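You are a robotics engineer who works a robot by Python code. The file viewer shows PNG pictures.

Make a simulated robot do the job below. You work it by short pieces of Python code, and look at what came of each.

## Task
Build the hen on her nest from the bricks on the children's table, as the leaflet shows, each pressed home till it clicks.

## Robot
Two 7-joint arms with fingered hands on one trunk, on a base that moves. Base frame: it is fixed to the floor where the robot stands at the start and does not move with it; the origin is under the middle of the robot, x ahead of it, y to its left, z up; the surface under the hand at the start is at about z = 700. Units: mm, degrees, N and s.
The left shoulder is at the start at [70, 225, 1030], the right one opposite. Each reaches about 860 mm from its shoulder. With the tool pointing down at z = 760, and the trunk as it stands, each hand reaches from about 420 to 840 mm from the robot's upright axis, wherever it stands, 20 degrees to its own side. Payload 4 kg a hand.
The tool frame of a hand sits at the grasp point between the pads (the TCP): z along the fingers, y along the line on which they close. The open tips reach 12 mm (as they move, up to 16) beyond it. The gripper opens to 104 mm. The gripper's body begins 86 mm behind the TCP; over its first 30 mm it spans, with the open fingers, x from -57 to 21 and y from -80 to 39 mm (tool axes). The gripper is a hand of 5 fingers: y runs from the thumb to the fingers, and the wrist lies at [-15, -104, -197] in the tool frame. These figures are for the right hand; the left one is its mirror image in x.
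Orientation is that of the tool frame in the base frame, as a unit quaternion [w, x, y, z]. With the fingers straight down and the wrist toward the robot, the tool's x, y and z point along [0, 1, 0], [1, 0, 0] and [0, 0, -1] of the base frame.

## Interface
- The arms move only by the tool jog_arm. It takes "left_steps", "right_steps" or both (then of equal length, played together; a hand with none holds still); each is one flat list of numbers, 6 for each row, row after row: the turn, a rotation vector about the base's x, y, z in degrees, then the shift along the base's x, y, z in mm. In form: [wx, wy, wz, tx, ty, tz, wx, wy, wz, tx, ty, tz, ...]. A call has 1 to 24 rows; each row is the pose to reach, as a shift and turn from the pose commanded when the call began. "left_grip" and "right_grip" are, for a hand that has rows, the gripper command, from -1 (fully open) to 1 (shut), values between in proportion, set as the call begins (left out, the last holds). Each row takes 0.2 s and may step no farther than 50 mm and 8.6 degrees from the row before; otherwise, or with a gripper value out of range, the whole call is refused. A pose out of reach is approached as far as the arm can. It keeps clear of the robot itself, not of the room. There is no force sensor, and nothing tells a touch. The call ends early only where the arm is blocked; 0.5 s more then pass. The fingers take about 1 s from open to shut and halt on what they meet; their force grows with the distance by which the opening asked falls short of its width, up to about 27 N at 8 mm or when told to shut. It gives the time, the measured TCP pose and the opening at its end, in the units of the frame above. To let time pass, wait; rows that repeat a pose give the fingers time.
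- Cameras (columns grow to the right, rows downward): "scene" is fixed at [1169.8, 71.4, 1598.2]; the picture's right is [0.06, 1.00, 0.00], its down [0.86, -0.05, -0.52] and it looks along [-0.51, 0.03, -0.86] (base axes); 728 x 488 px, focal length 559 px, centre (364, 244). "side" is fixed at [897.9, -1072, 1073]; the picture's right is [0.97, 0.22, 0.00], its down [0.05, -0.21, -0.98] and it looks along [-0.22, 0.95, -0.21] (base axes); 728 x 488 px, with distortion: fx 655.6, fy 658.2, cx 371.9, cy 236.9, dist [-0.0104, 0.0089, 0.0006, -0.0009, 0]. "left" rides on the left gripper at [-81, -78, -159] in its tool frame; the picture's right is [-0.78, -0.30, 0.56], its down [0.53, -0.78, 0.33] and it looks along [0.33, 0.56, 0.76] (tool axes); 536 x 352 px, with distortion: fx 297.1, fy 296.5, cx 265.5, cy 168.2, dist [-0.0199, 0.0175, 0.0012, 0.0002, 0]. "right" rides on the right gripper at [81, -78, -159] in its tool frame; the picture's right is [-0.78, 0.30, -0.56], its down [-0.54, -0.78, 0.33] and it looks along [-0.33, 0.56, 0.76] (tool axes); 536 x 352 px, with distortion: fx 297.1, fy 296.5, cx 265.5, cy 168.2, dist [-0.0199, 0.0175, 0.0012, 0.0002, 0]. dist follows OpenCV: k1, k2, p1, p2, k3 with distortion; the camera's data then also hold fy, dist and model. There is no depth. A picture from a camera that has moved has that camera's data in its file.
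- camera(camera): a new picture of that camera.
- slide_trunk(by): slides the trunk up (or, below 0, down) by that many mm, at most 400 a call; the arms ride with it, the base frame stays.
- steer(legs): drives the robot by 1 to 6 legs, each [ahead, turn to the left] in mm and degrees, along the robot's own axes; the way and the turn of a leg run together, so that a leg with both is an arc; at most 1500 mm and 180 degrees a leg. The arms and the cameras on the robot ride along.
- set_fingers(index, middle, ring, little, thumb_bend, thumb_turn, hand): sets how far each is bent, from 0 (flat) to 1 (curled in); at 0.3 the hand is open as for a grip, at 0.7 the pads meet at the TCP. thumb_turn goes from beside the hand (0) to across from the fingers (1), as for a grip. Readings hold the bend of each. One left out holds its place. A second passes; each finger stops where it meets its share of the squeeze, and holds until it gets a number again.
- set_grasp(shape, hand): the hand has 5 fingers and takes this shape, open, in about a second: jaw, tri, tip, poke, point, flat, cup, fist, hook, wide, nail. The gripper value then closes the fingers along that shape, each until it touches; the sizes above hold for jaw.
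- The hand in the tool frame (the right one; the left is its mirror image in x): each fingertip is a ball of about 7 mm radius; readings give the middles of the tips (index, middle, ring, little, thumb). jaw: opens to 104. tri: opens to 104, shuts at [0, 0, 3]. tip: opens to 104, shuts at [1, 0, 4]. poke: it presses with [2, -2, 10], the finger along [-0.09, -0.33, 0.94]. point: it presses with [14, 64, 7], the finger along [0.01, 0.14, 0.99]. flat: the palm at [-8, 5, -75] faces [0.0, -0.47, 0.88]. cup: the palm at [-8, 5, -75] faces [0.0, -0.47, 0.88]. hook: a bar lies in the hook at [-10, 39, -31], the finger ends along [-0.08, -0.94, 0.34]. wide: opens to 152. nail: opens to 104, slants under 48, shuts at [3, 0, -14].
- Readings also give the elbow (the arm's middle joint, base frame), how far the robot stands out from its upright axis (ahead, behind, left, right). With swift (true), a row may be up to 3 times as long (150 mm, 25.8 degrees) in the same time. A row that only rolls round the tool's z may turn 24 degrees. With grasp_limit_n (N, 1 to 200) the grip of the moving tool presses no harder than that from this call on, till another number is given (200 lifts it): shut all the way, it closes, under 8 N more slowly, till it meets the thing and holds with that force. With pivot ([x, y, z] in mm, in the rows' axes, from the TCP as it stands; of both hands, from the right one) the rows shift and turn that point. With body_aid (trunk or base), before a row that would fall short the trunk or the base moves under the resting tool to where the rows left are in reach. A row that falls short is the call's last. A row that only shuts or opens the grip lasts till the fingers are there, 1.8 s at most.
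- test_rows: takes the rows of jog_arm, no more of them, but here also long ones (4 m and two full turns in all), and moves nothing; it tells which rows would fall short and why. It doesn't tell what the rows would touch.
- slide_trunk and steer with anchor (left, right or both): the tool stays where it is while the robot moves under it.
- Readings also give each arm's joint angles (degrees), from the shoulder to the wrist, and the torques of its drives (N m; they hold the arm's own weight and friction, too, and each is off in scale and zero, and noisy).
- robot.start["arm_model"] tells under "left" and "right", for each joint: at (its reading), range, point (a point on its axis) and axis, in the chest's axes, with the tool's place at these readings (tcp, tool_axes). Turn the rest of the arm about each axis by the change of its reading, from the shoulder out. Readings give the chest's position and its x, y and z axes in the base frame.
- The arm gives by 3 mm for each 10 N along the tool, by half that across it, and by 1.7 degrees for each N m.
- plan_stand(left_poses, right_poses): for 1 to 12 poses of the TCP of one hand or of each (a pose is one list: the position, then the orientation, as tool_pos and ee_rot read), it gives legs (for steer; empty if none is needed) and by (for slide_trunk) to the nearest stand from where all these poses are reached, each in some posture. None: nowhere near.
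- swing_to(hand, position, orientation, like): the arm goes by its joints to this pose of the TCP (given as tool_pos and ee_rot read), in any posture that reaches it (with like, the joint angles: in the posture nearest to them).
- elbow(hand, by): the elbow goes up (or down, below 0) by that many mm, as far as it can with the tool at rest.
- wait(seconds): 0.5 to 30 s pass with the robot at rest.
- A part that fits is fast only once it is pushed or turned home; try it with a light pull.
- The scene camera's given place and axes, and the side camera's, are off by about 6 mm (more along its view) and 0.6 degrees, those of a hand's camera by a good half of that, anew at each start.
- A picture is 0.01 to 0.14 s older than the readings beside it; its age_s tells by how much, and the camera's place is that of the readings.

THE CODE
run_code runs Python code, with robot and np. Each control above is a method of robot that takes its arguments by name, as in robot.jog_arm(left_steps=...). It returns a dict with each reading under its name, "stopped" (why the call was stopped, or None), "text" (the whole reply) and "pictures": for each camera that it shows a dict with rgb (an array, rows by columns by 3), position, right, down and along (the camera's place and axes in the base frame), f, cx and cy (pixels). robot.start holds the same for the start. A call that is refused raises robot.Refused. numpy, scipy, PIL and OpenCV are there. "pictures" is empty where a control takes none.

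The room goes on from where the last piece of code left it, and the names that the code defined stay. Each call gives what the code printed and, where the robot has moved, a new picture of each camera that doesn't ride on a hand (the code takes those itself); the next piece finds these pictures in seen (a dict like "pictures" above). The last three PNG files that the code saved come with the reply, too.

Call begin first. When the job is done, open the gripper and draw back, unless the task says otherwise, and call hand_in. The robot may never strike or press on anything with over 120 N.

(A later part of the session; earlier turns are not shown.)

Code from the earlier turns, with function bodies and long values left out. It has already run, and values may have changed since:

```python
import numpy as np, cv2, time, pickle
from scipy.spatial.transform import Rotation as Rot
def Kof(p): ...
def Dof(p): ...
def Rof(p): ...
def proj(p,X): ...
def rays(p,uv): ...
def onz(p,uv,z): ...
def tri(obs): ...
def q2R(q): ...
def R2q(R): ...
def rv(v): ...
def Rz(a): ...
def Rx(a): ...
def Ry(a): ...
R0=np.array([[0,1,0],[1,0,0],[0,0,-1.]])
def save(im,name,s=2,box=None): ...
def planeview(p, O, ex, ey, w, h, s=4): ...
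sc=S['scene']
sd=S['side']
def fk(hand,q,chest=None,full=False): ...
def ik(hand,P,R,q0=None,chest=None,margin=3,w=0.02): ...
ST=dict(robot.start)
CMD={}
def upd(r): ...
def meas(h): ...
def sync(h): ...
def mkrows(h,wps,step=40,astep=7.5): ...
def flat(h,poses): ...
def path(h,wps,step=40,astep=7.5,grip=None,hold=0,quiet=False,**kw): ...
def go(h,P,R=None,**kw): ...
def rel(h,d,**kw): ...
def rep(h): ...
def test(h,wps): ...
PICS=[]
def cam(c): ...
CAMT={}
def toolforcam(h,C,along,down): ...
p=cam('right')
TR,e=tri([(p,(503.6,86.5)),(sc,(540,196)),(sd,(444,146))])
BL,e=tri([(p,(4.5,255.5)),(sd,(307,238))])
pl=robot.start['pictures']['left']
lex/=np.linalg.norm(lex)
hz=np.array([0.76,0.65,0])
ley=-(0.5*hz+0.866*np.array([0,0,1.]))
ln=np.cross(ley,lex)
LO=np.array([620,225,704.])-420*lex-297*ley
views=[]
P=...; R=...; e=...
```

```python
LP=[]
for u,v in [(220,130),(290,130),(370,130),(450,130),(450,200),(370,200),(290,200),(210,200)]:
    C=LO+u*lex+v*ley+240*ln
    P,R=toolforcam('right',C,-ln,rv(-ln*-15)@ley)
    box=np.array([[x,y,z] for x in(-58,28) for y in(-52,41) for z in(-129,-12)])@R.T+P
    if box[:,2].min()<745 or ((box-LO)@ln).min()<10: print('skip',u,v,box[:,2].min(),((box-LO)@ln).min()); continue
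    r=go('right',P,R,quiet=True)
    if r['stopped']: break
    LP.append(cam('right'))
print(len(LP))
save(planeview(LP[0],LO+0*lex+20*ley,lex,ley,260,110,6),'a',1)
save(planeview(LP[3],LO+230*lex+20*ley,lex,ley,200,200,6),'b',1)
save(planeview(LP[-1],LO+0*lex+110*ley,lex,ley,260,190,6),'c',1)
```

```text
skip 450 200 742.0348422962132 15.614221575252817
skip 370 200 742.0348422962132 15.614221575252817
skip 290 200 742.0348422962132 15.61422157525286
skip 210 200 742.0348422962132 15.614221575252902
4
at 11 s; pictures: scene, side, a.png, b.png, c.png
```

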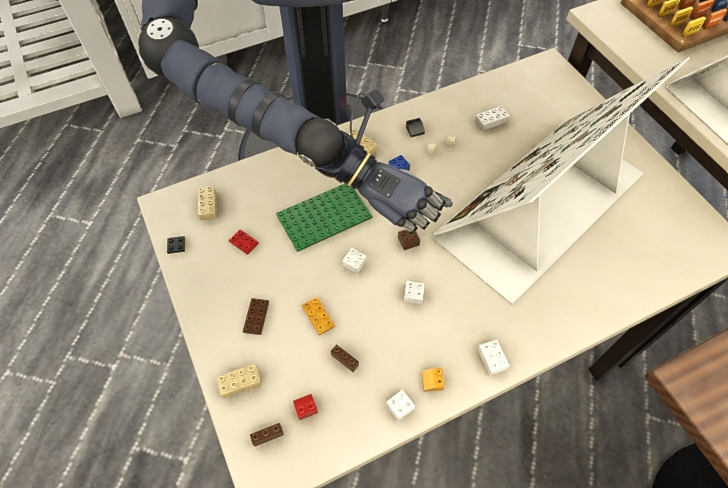

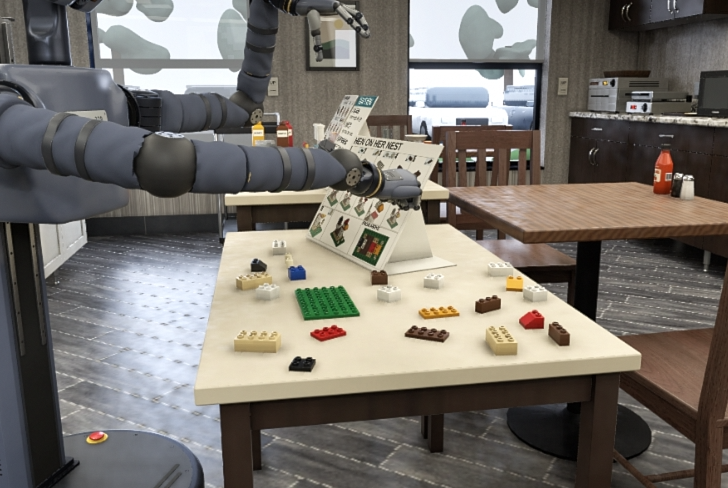

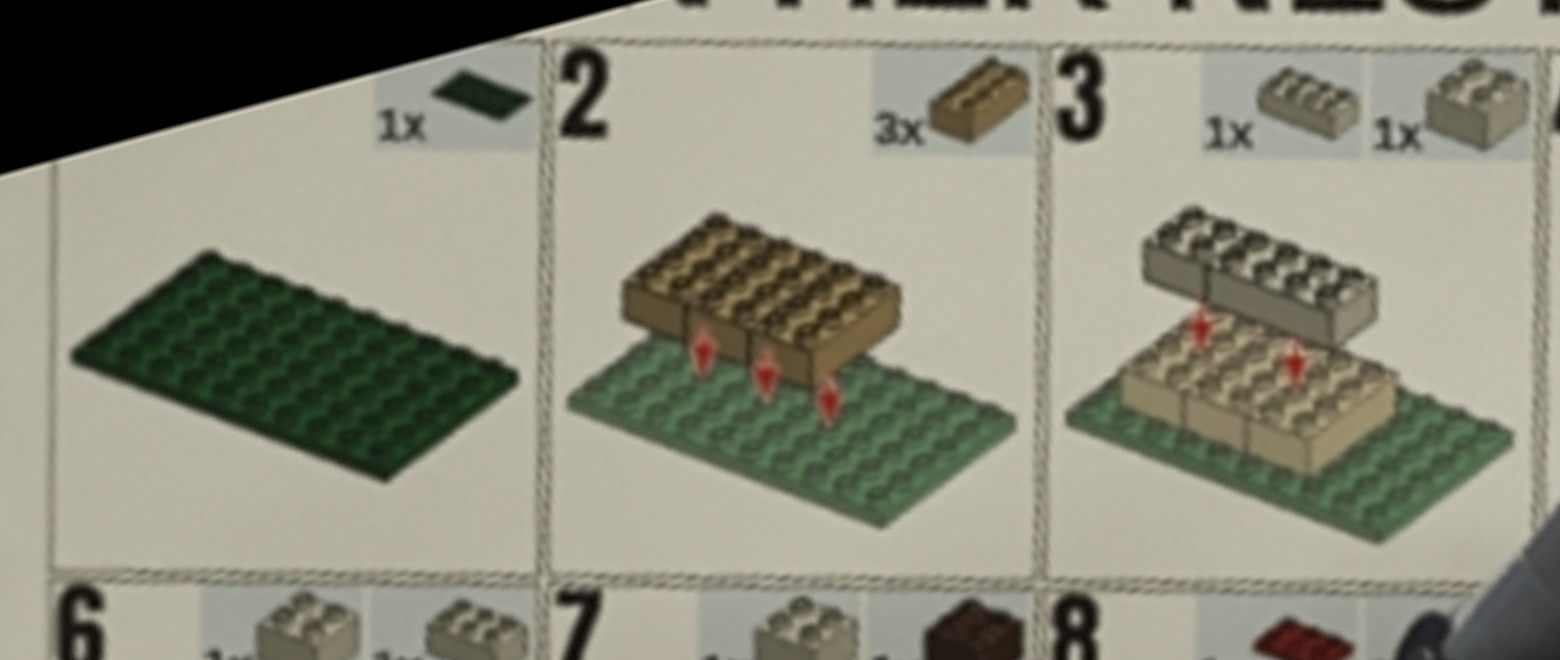

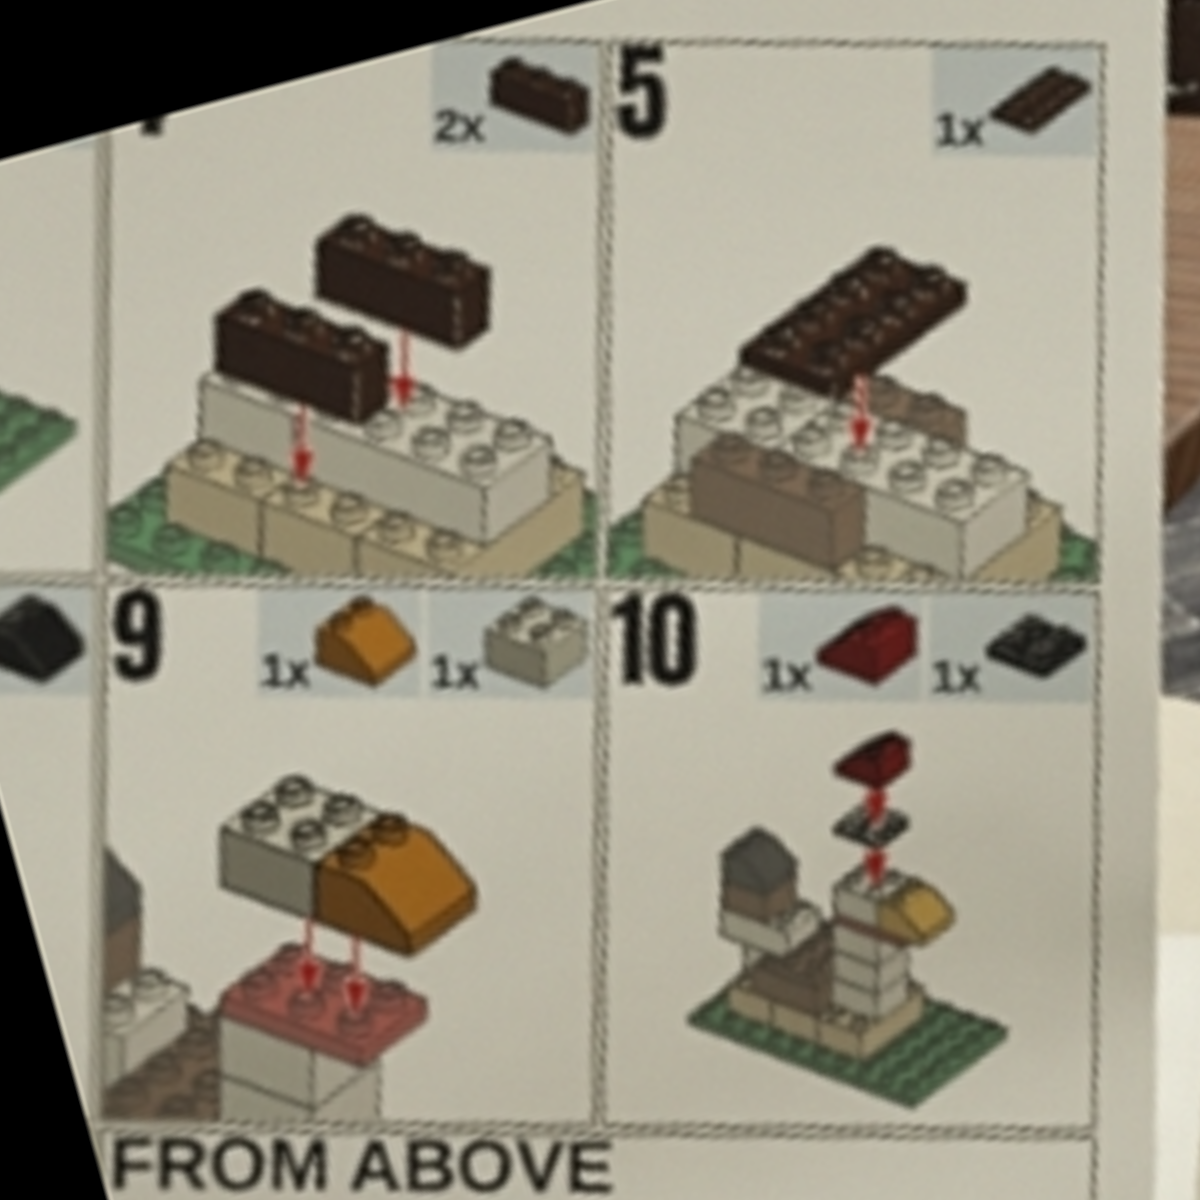

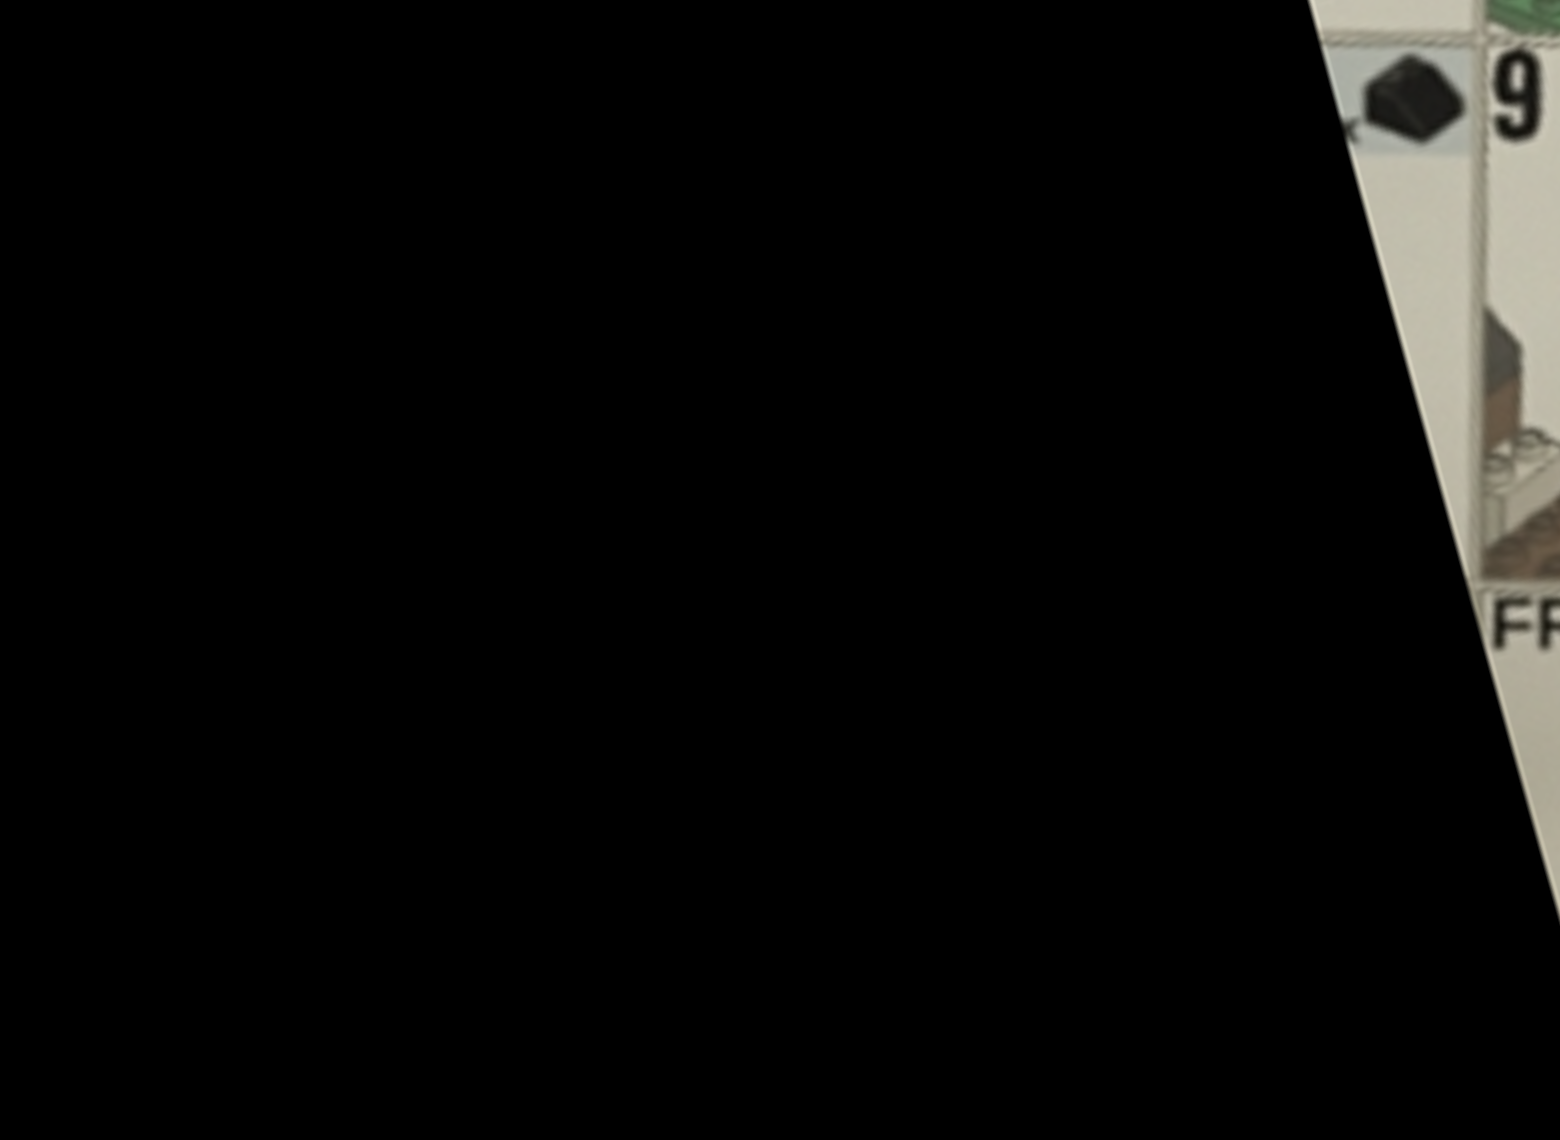

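```python
def bright(im,g=0.7): return (255*(im/255.)**g).astype('u1')
a=planeview(LP[0],LO+5*lex+112*ley,lex,ley,170,95,9); b=planeview(LP[1],LO+170*lex+112*ley,lex,ley,85,95,9)
save(bright(np.hstack([a,b])),'a',0.8)
save(bright(planeview(LP[0],LO+5*lex+200*ley,lex,ley,220,97,7)),'b',1)
save(bright(planeview(LP[3],LO+260*lex+205*ley,lex,ley,150,92,9)),'c',1)
```

```text
at 11 s; pictures: a.png, b.png, c.png
```

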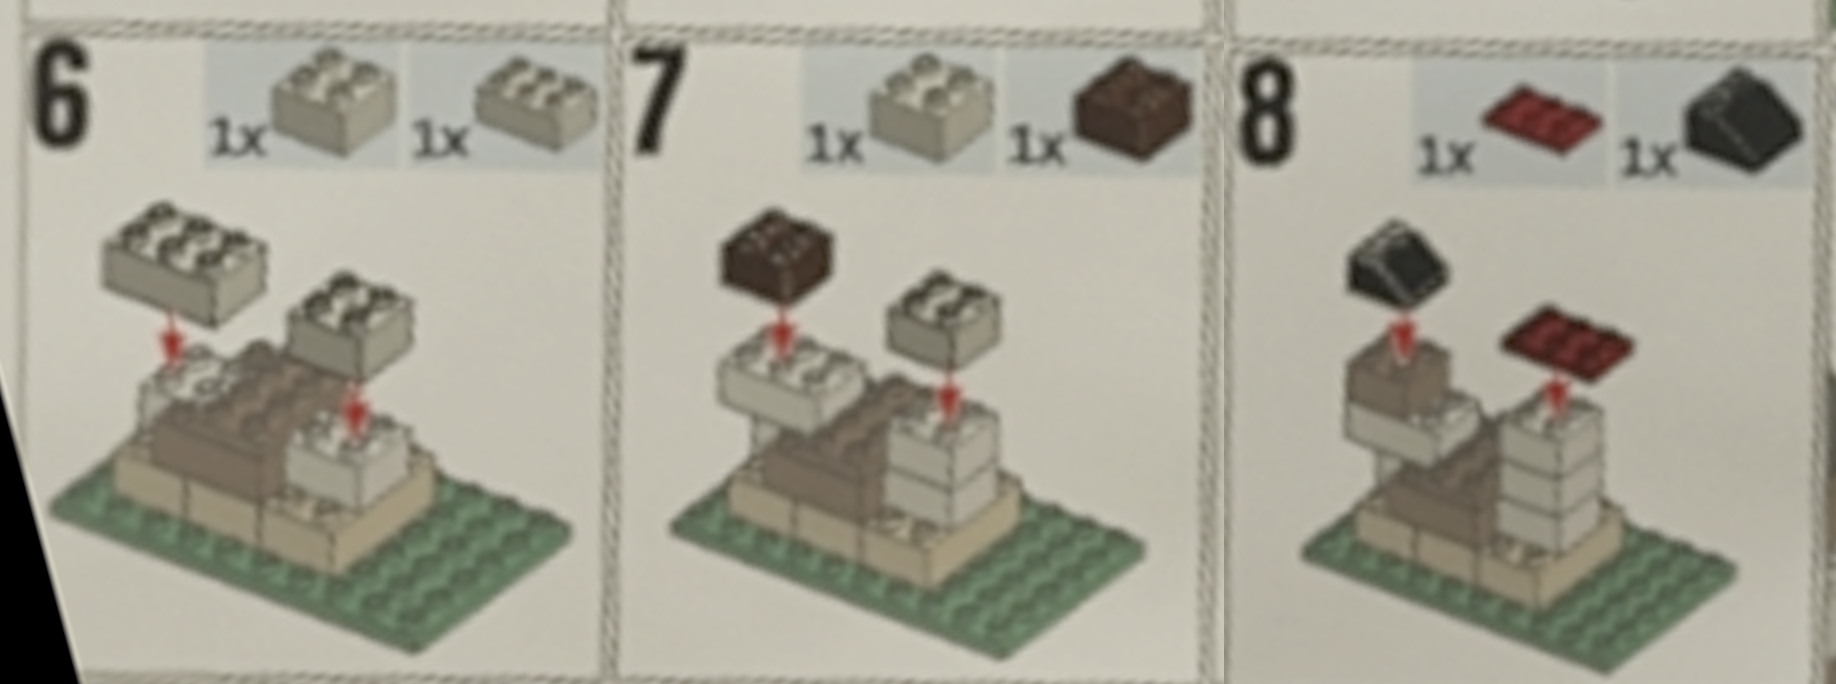

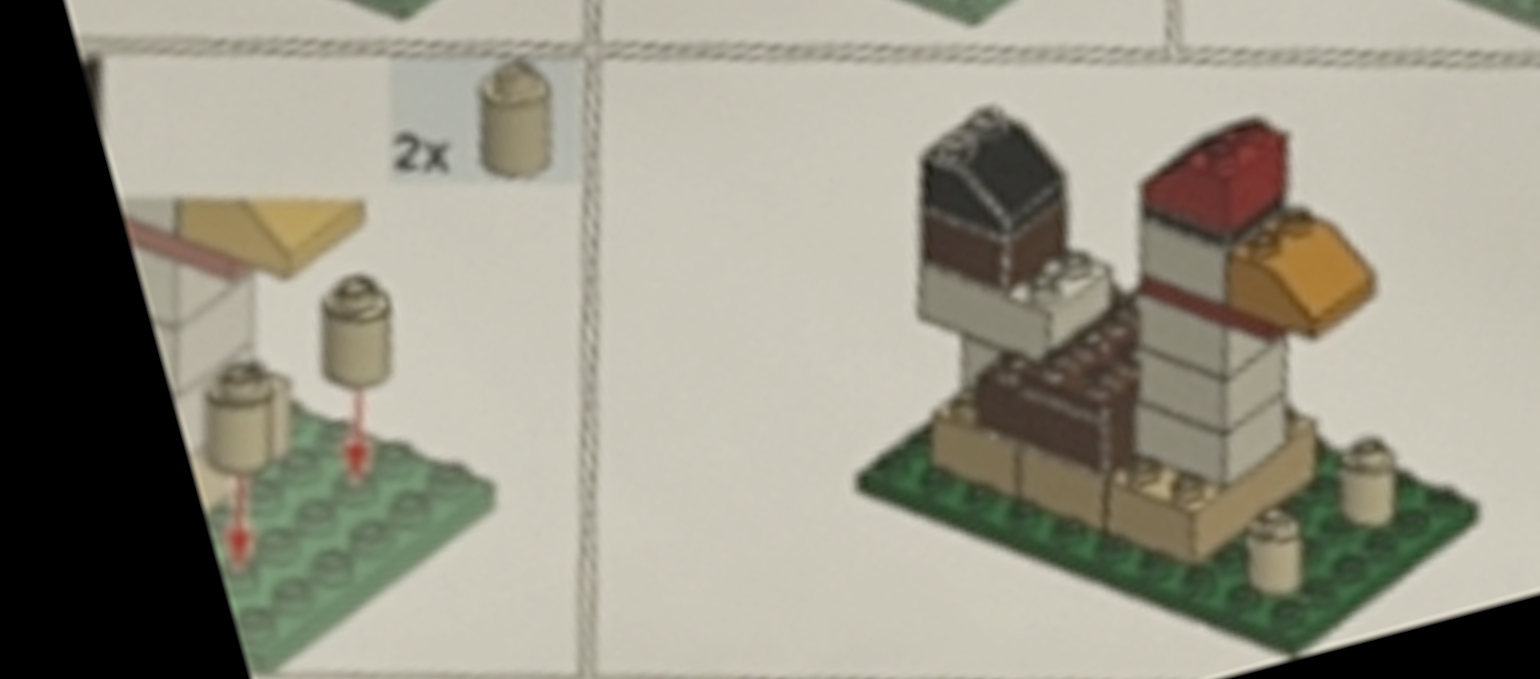

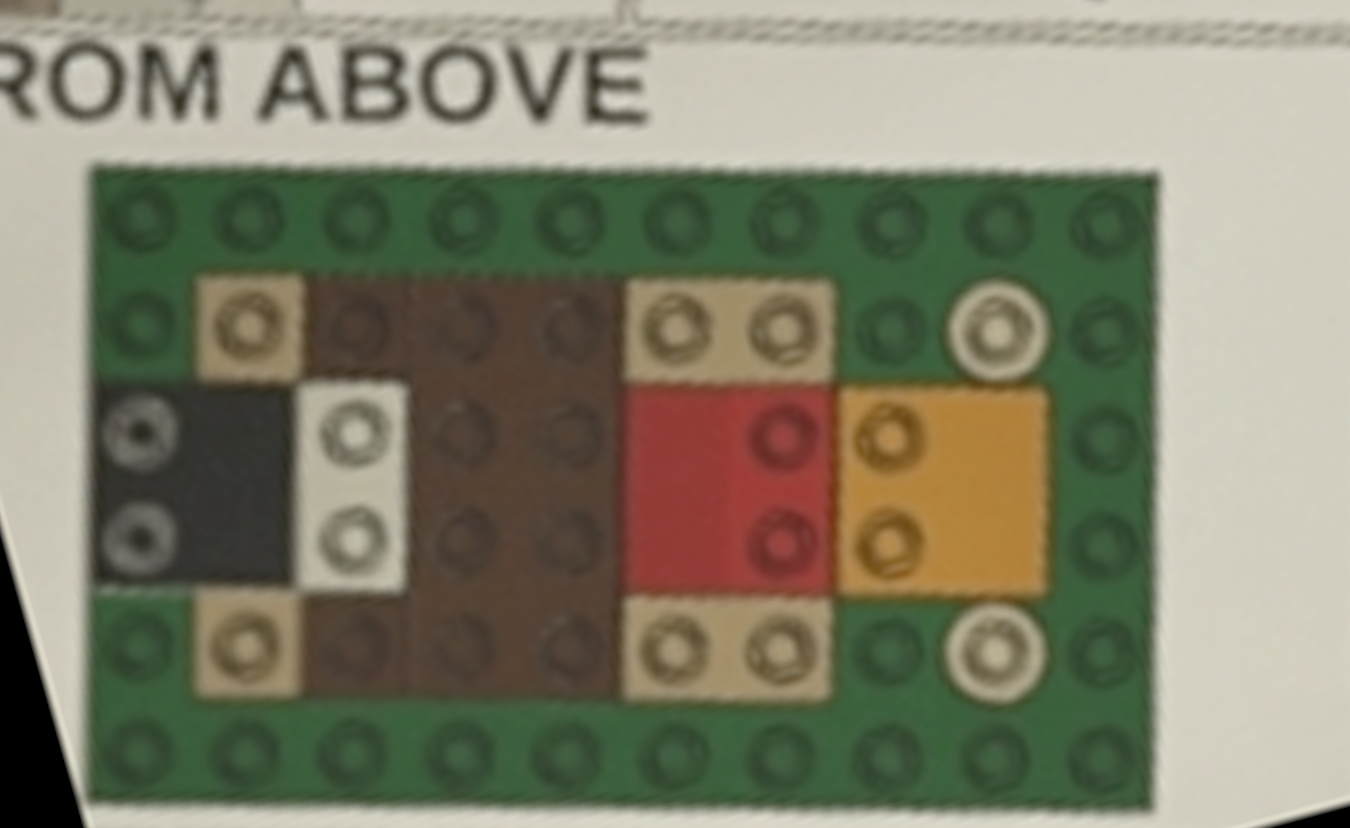

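```python
pickle.dump(PICS,open('pics0.pkl','wb'))
px={'tanA':(206,200,19),'tanB':(361,140,19),'tanC':(239,378,19),'w24':(492,115,19),'wA':(331,162,19),'wB':(354,258,19),'wC':(414,290,19),'wD':(400,403,19),'w23':(493,355,19),
'b13A':(345,356,19),'b13B':(267,432,19),'bplate':(256,315,6),'b22':(409,236,19),'kslope':(415,125,15),'rplate':(244,241,6),'oslope':(433,378,15),'kplate':(176,244,6),'rslope':(305,405,15),'egg1':(432,146,19),'egg2':(451,138,19),'blue':(399,163,19),'oplate':(318,315,6)}
POS={k:onz(sc,v[:2],700+v[2])[0] for k,v in px.items()}
for k,v in POS.items(): print(k,v, 'table coords',Rz(-23)@v)
path('right',[([600,120,900],None),([540,0,860],Rz(25)@R0)])
r=upd(robot.set_grasp(shape='tip',hand='right')); print(r['text'])
p=cam('right'); save(p,'a',2)
```

```text
tanA [ 525.04 -195.65  719.  ] table coords [ 406.85 -385.25  719.  ]
tanB [390.86 110.75 719.  ] table coords [403.06 -50.78 719.  ]
tanC [ 880.14 -112.41  719.  ] table coords [ 766.25 -447.37  719.  ]
w24 [337.27 393.2  719.  ] table coords [464.1  230.16 719.  ]
wA [445.41  47.26 719.  ] table coords [ 428.47 -130.54  719.  ]
wB [669.94  82.53 719.  ] table coords [ 648.93 -185.8   719.  ]
wC [740.31 184.06 719.  ] table coords [ 753.37 -119.83  719.  ]
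wD [935.01 141.62 719.  ] table coords [ 916.02 -234.98  719.  ]
w23 [865.8  300.93 719.  ] table coords [914.56 -61.28 719.  ]
b13A [853.35  58.75 719.  ] table coords [ 808.47 -279.35  719.  ]
b13B [967.1 -65.  719. ] table coords [ 864.83 -437.71  719.  ]
bplate [765.87 -92.07 706.  ] table coords [ 669.02 -384.    706.  ]
b22 [629.13 186.43 719.  ] table coords [651.96 -74.21 719.  ]
kslope [352.38 227.17 715.  ] table coords [413.13  71.43 715.  ]
rplate [ 614.1  -120.59  706.  ] table coords [ 518.16 -350.95  706.  ]
oslope [897.06 198.67 715.  ] table coords [ 903.38 -167.63  715.  ]
kplate [ 613.28 -246.62  706.  ] table coords [ 468.16 -466.64  706.  ]
rslope [928.35  -7.31 715.  ] table coords [ 851.7  -369.46  715.  ]
egg1 [415.5 255.2 719. ] table coords [482.18  72.56 719.  ]
egg2 [396.3  297.08 719.  ] table coords [480.88 118.62 719.  ]
blue [455.96 183.6  719.  ] table coords [491.46  -9.15 719.  ]
oplate [772.13  14.97 706.  ] table coords [ 716.6  -287.92  706.  ]
right t=13.0 pos [539.7   2.  859.7] err [-0.3  2.  -0.3] rot err [-0.1   0.06  0.07] w 96.0 q [105.5, 26.1, -103.1, 106.0, 68.7, -60.2, 63.8]
time: 13.9
left_tool_pos: [479.5, 430.5, 1179.5]
left_ee_rot: [0.153, 0.691, 0.689, 0.155]
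left_width: 104.1
left_shape: jaw
left_bend: [0.3, 0.3, 0.3, 0.3, 0.3, 0.97]
left_fingertips: [[-6.7, 57.8, 2.8], [11.2, 58.9, 3.8], [28.2, 60.3, 0.4], [42.8, 56.8, -19.0], [0.5, -58.8, 2.4]]
left_joint angles: [84.6, 69.1, -19.9, 103.3, 71.9, -98.0, 19.3]
left_joint torques: [10.1, 0.79, 3.41, -0.59, -0.37, 1.5, 0.04]
left_elbow: [195.2, 527.9, 1035.0]
right_tool_pos: [540.0, 2.1, 860.0]
right_ee_rot: [-0.001, 0.536, 0.844, 0.0]
right_width: 96.0
right_shape: tip
right_bend: [0.34, 0.93, 0.96, 0.97, 0.32, 0.99]
right_fingertips: [[0.9, 50.8, 5.3], [-9.1, -4.3, -46.9], [-24.0, -7.9, -57.4], [-35.4, -9.1, -61.3], [1.8, -57.0, 1.9]]
right_joint angles: [105.5, 26.0, -103.1, 105.9, 68.8, -60.2, 63.6]
right_joint torques: [13.3, 0.07, 8.2, -0.97, -0.51, 0.26, -0.09]
right_elbow: [367.8, -351.4, 1103.6]
trunk travel left (down, up): [-525.0, 415.0]
robot x, y, heading: [4.8, -0.4, -0.2]
stands out: [597.0, 270.0, 604.0, 418.0]
chest position: [-0.1, -0.2, 1028.7]
chest axes: [[1.0, 0.0, -0.0002], [0.0, 1.0, -0.0002], [0.0002, 0.0002, 1.0]]
at 14 s; pictures: scene, side, a.png
```

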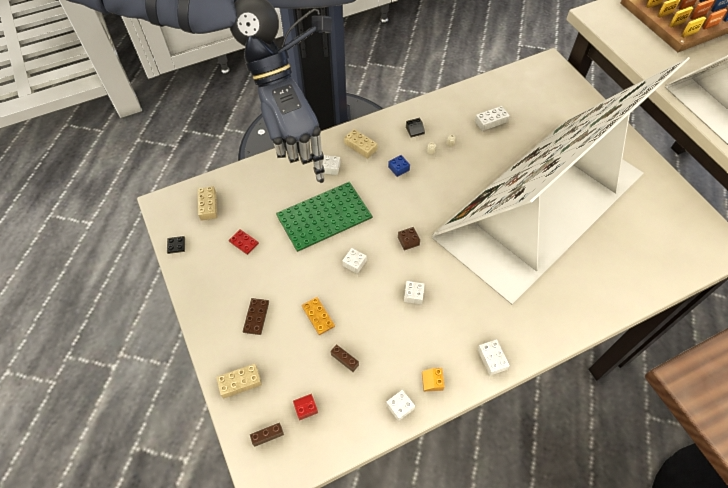

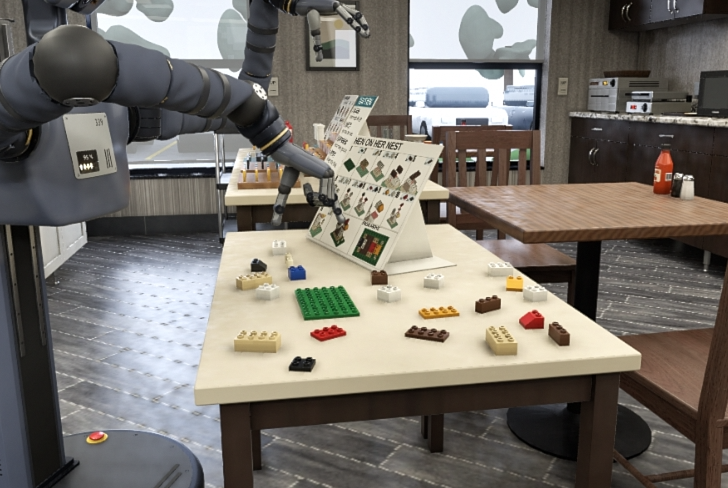

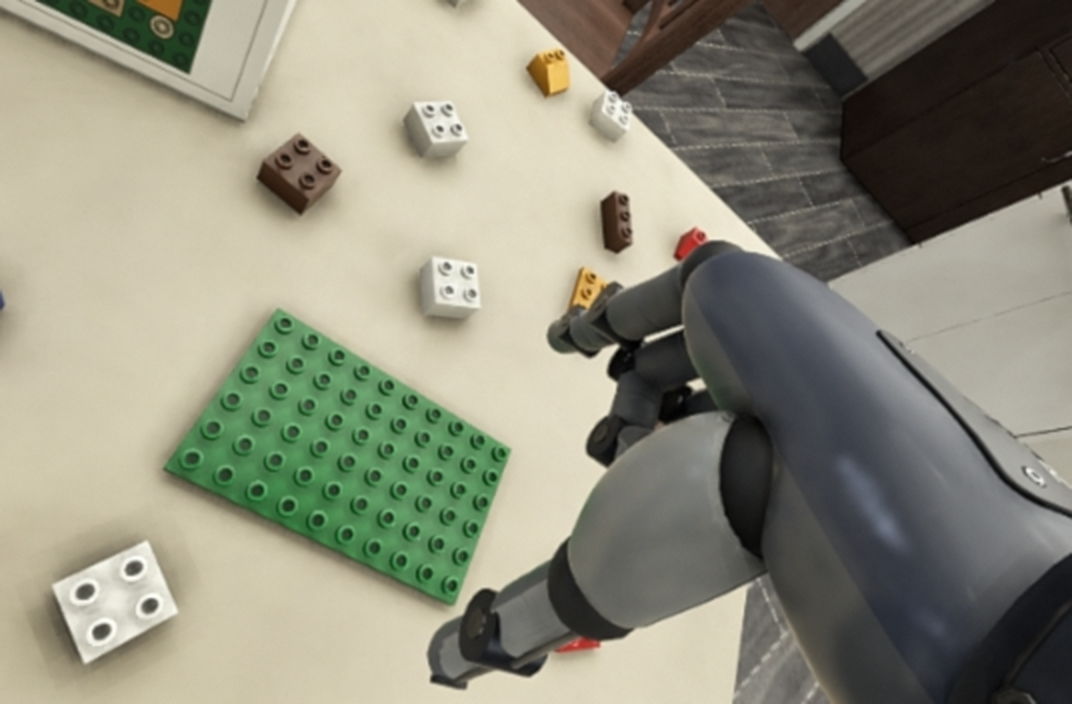

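```python
CAL=[]
def calshot(P,R,h='right'):
    r=go(h,P,R,quiet=True)
    p=cam(h); p['cmd']=CMD[h]; p['q']=list(ST[h+'_joint angles']); p['chest']=(np.array(ST['chest position']),np.array(ST['chest axes']).T)
    Pm,Rm=meas(h); Pf,Rf=fk(h,p['q'])
    Pc=p['position']-Rm@np.array([81 if h=='right' else -81,-78,-159.])
    print(Pm-CMD[h][0],Pf-CMD[h][0],Pc-CMD[h][0],np.degrees(Rot.from_matrix(Rm@CMD[h][1].T).as_rotvec()),np.degrees(Rot.from_matrix(Rof(p).T@CAMT[h][1]@CMD[h][1].T).as_rotvec()),p['q'],ST['chest position'])
    return p
for P,yaw,tx,ty in [([540,0,800],25,0,0),([560,-20,760],25,0,0),([580,-60,760],25,0,0),([540,-50,760],0,0,0),([530,-60,780],-25,0,0),([600,-30,770],55,0,0),([620,0,770],85,0,0),([620,20,790],115,0,0),([570,-40,800],40,15,0),([570,-40,800],40,0,-20),([560,-40,800],25,-15,0),([560,-40,860],25,0,0)]:
    CAL.append(calshot(P,Rx(tx)@Ry(ty)@Rz(yaw)@R0))
save(CAL[1],'a',3)
save(np.vstack([np.hstack([CAL[i*3+j]['rgb'] for j in range(3)]) for i in range(4)]),'b',1)
```

```text
[ 1.4 -1.  -0.9] [ 1.02 -0.22  0.23] [-0.23 -0.68 -0.22] [0.06 0.1  0.16] [-0.01  0.06  0.35] [99.5, 25.4, -106.9, 105.8, 59.8, -56.7, 68.1] [0.8, 0.7, 1028.9]
[ 1.3 -1.   0.2] [ 1.18 -1.69 -0.59] [ 0.67 -0.08 -0.22] [0.06 0.1  0.16] [-0.04  0.23  0.19] [95.2, 26.9, -109.6, 101.7, 56.1, -51.5, 65.8] [0.1, 0.1, 1030.4]
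[ 0.4 -0.3  0.7] [ 0.53 -0.34  0.  ] [ 0.07  0.12 -0.12] [0.06 0.1  0.16] [-0.13  0.12  0.24] [95.3, 31.9, -109.9, 100.1, 58.9, -48.0, 58.8] [0.2, 0.2, 1030.3]
[1.9 0.7 0.6] [0.33 0.55 0.61] [-0.78  1.08  0.33] [-0.08 -0.08 -0.  ] [-0.04  0.01 -0.01] [94.6, 26.6, -108.1, 108.8, 49.8, -71.9, 93.6] [-0.1, 0.3, 1027.7]
[ 1.4  0.7 -0.7] [1.   1.28 0.81] [0.97 2.49 0.67] [-0.04 -0.16  0.09] [ 0.1   0.01 -0.05] [95.5, 21.2, -105.5, 107.1, 56.5, -90.1, 114.5] [0.5, 0.9, 1029.7]
[0.4 1.7 0.2] [ 0.39  0.75 -0.29] [-0.16  2.    0.3 ] [-0.15  0.29 -0.17] [-0.22  0.35 -0.11] [92.9, 28.0, -105.4, 85.3, 92.5, -39.6, 2.4] [0.6, 0.1, 1030.0]
[1.1 0.4 1.6] [0.37 0.45 1.88] [2.4  1.23 0.81] [-0.01 -0.34 -0.04] [-0.07 -0.04 -0.14] [84.8, 17.3, -91.9, 60.9, 115.0, -58.0, -50.5] [-0.8, -0.2, 1028.8]
[1.5 0.4 0.2] [ 0.62 -0.16  0.71] [ 1.34 -1.69  1.45] [ 0.05 -0.22  0.07] [-0.14 -0.15 -0.11] [84.9, -0.2, -85.0, 29.4, 120.0, -85.5, -87.7] [-0.6, 0.3, 1028.8]
[0.8 1.2 0.4] [-0.19  1.15  0.6 ] [0.75 2.81 1.43] [-0.09 -0.07 -0.25] [-0.15  0.26 -0.11] [96.6, 38.8, -109.1, 101.1, 76.6, -27.9, 36.0] [-0.6, -0.1, 1029.2]
[0.6 1.4 1. ] [1.93 0.27 1.2 ] [1.46 1.87 0.63] [-0.11  0.22  0.18] [-0.    0.26  0.06] [94.3, 36.2, -107.0, 112.7, 34.0, -47.5, 59.6] [1.1, 0.1, 1027.0]
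[0.5 0.  0.6] [-0.04  1.18  1.18] [0.51 1.09 0.85] [-0.18  0.16  0.2 ] [-0.01  0.28  0.05] [100.8, 22.0, -107.1, 100.1, 64.0, -68.0, 56.9] [-0.2, 1.5, 1028.4]
[1.3 0.8 0.9] [-0.55  0.45  0.86] [3.04 1.07 1.  ] [-0.22 -0.13  0.07] [-0.27  0.12 -0.03] [102.7, 31.8, -100.4, 104.5, 69.5, -60.1, 55.7] [-1.2, -0.3, 1027.6]
at 34 s; pictures: scene, side, a.png, b.png
```

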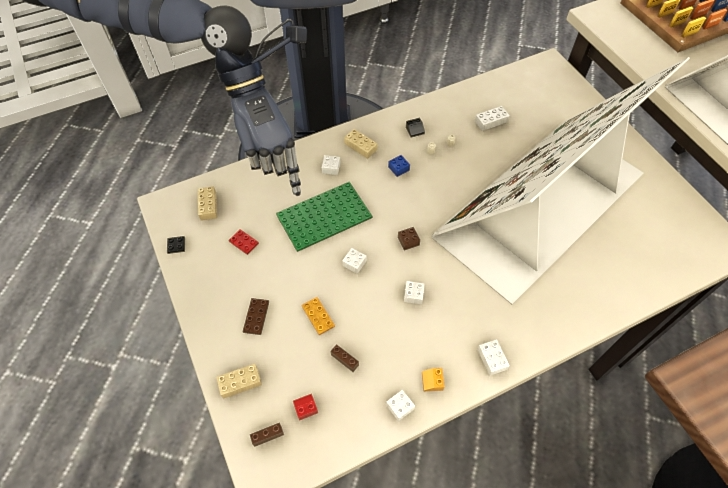

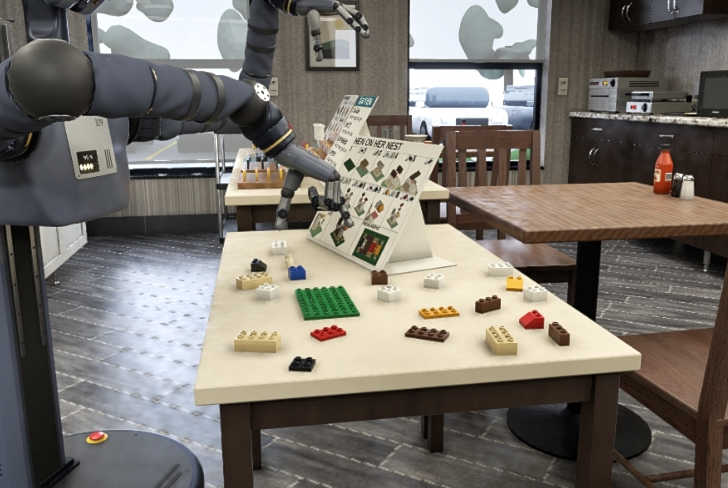

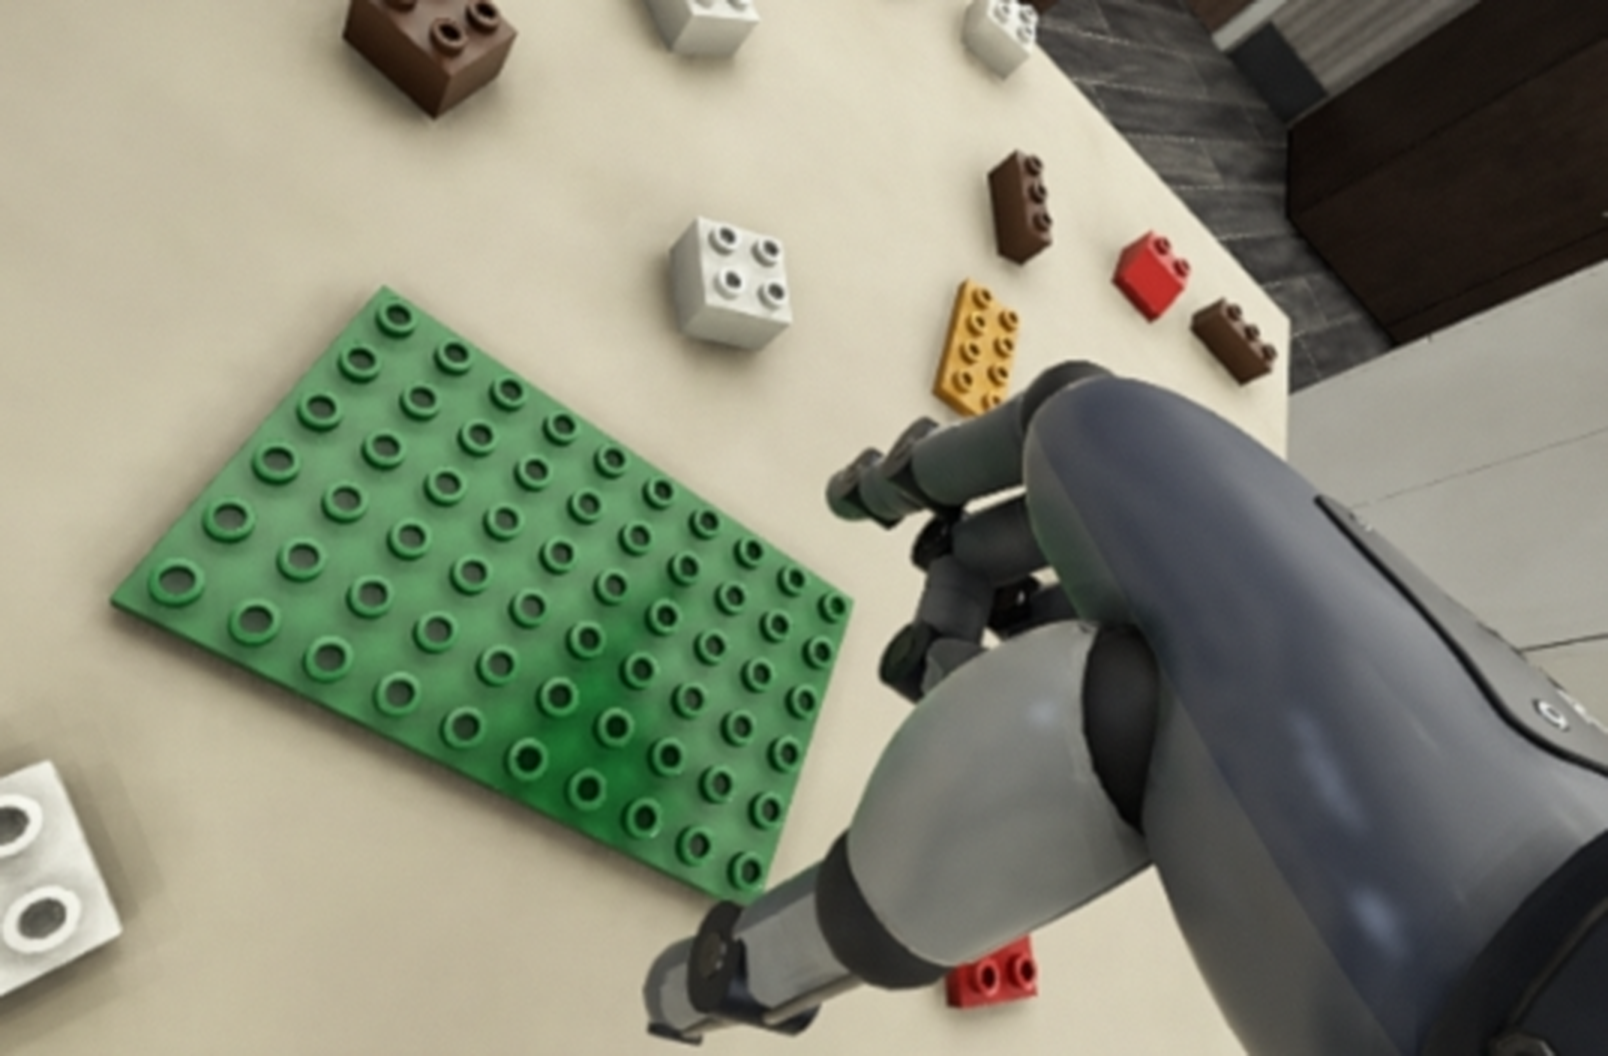

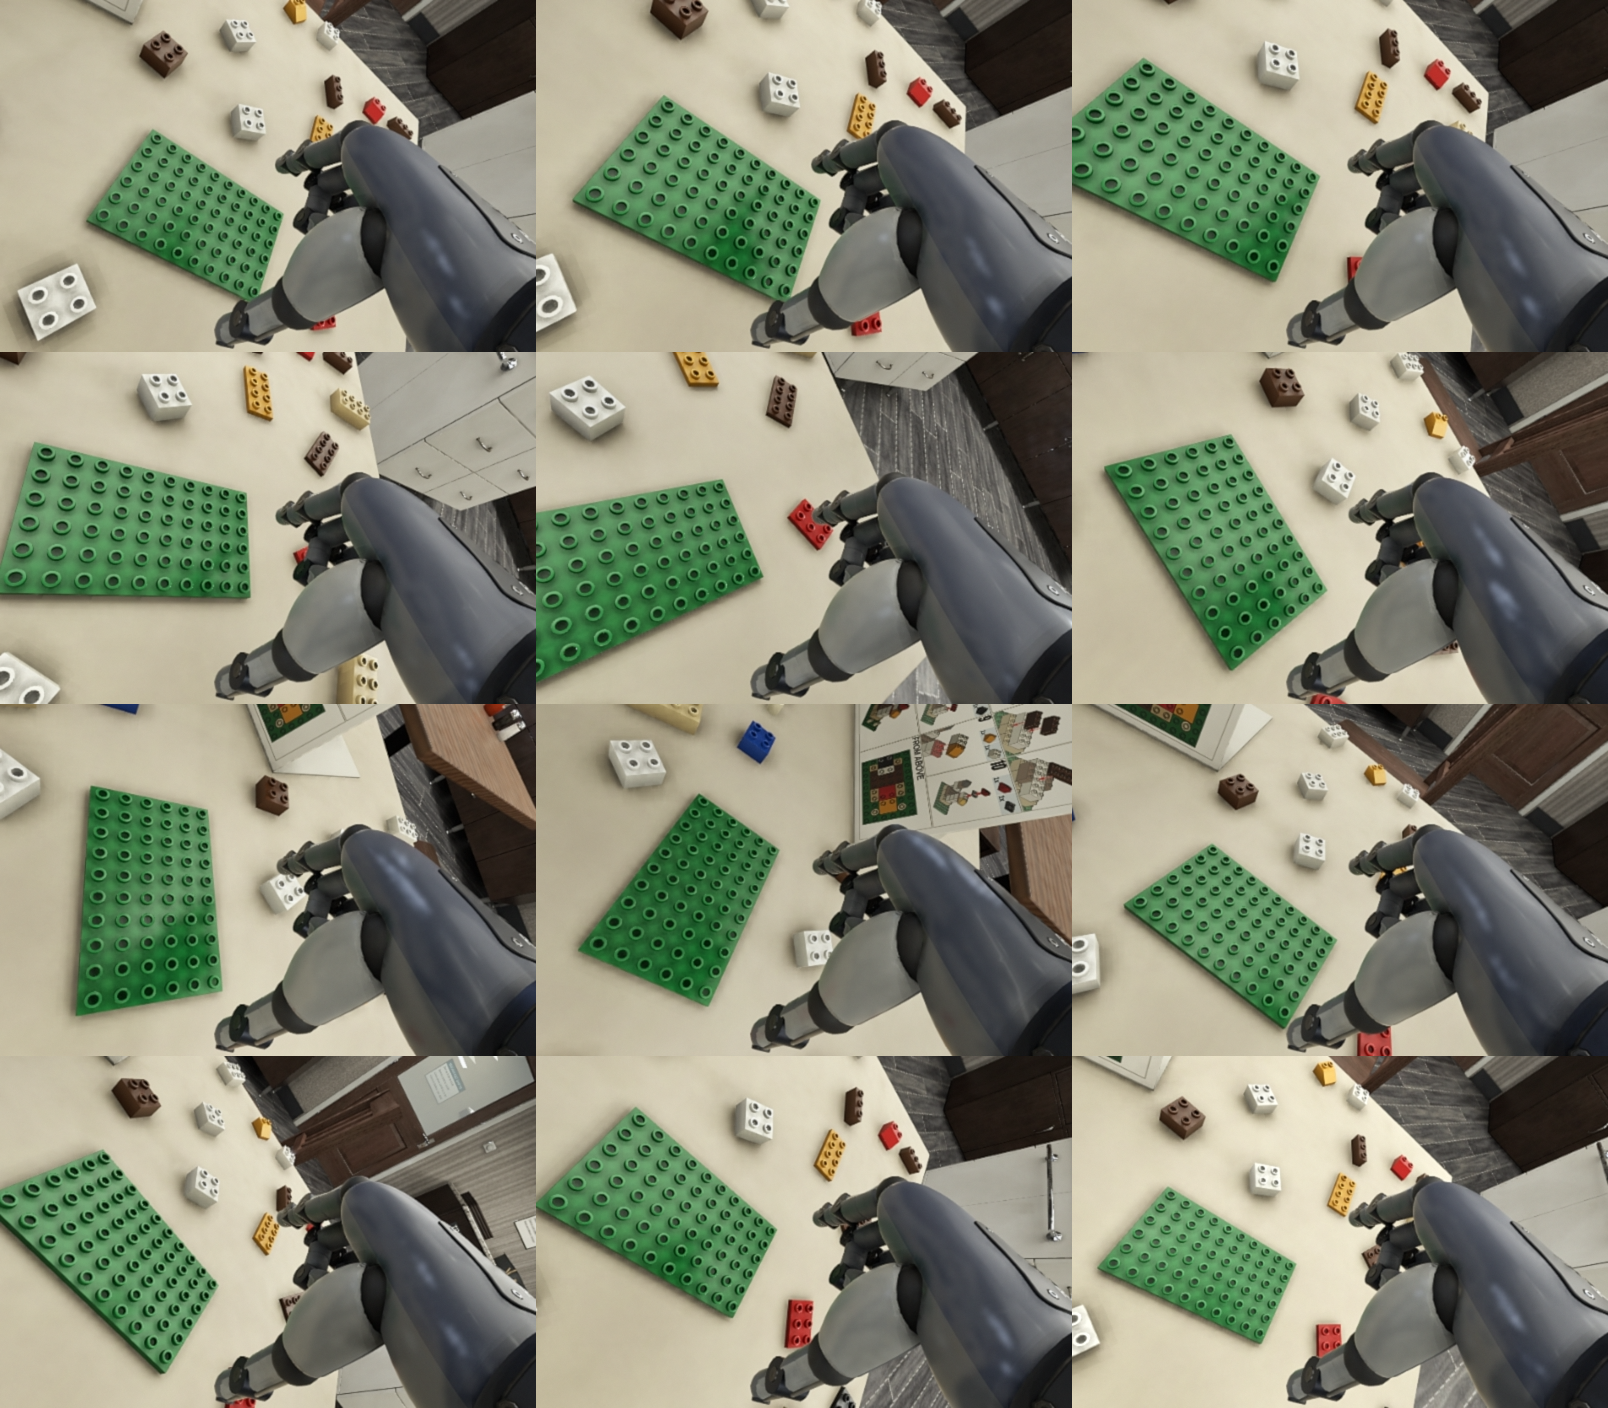

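```python
lib3=r'''
from scipy import ndimage as ndi
def sample(img,uv):
    return ndi.map_coordinates(img,[uv[:,1],uv[:,0]],order=1,mode='nearest')
def fproj(p,X):
    Xc=(X-p['position'])@(p['R'] if 'R' in p else Rof(p)).T
    x=Xc[...,0]/Xc[...,2];y=Xc[...,1]/Xc[...,2];r2=x*x+y*y;k1,k2,p1,p2,k3=Dof(p)
    f=1+k1*r2+k2*r2*r2
    xd=x*f+2*p1*x*y+p2*(r2+2*x*x);yd=y*f+p1*(r2+2*y*y)+2*p2*x*y
    return np.stack([p['f']*xd+p['cx'],p.get('fy',p['f'])*yd+p['cy']],-1)
def withpose(p,C,Rc):
    q=dict(p); q['position']=np.array(C); q['right'],q['down'],q['along']=Rc; q['R']=Rc; return q
def findring(p,X,Rm=np.eye(3),srch=4.,ch=1,ri=3.0,ro=4.7):
    s=5; n=int((srch+7)*s); g=np.arange(-n,n+1)/s; u,v=np.meshgrid(g,g)
    W=X+u[...,None]*Rm[:,0]+v[...,None]*Rm[:,1]; uv=fproj(p,W)
    c=fproj(p,X[None])[0]; H,Wd=p['rgb'].shape[:2]
    if not(8<c[0]<Wd-9 and 8<c[1]<H-9): return None,0
    im=cv2.remap(p['rgb'][...,ch].astype('f4'),uv[...,0].astype('f4'),uv[...,1].astype('f4'),cv2.INTER_CUBIC,borderMode=cv2.BORDER_REPLICATE)
    m=int(5.4*s); gg=np.arange(-m,m+1)/s; r=np.hypot(*np.meshgrid(gg,gg)); rm=(ri+ro)/2
    G=lambda r0,sg:np.exp(-(r-r0)**2/2/sg**2)
    T=G(rm,.6)/G(rm,.6).sum()-G(ri-1,.6)/G(ri-1,.6).sum()
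    cc=cv2.matchTemplate(im,T.astype('f4'),cv2.TM_CCORR); k=cc.shape[0]//2; w=int(srch*s)
    sub=cc[k-w:k+w+1,k-w:k+w+1]; i,j=np.unravel_index(sub.argmax(),sub.shape)
    if i in(0,2*w) or j in(0,2*w): return None,0
    dy=.5*(sub[i-1,j]-sub[i+1,j])/(sub[i-1,j]-2*sub[i,j]+sub[i+1,j]);dx=.5*(sub[i,j-1]-sub[i,j+1])/(sub[i,j-1]-2*sub[i,j]+sub[i,j+1])
    Y=X+((j+dx-w)/s)*Rm[:,0]+((i+dy-w)/s)*Rm[:,1]
    return fproj(p,Y[None])[0],float(sub[i,j])
'''
open('lib3.py','w').write(lib3); exec(lib3)
p=CAL[1]
c=onz(p,np.array([(397,316),(176,581),(835,604),(746,870)])/3-1/3,710); print(c)
ctr=c.mean(0); d=(c[2]+c[3]-c[0]-c[1])/2; print(ctr,np.linalg.norm(d)/9,np.degrees(np.arctan2(d[1],d[0])))
ex=d/np.linalg.norm(d); ey=np.cross([0,0,1],ex)
save(np.vstack([planeview(CAL[k],ctr-90*ex+55*ey,ex,-ey,180,110,6) for k in (2,6)]),'a',1)
```

```text
[[561.25 101.56 710.  ]
 [488.32  67.37 710.  ]
 [622.1  -28.78 710.  ]
 [548.98 -62.66 710.  ]]
[555.16  19.37 710.  ] 15.962397469365946 -64.98303949097055
at 34 s; pictures: a.png
```

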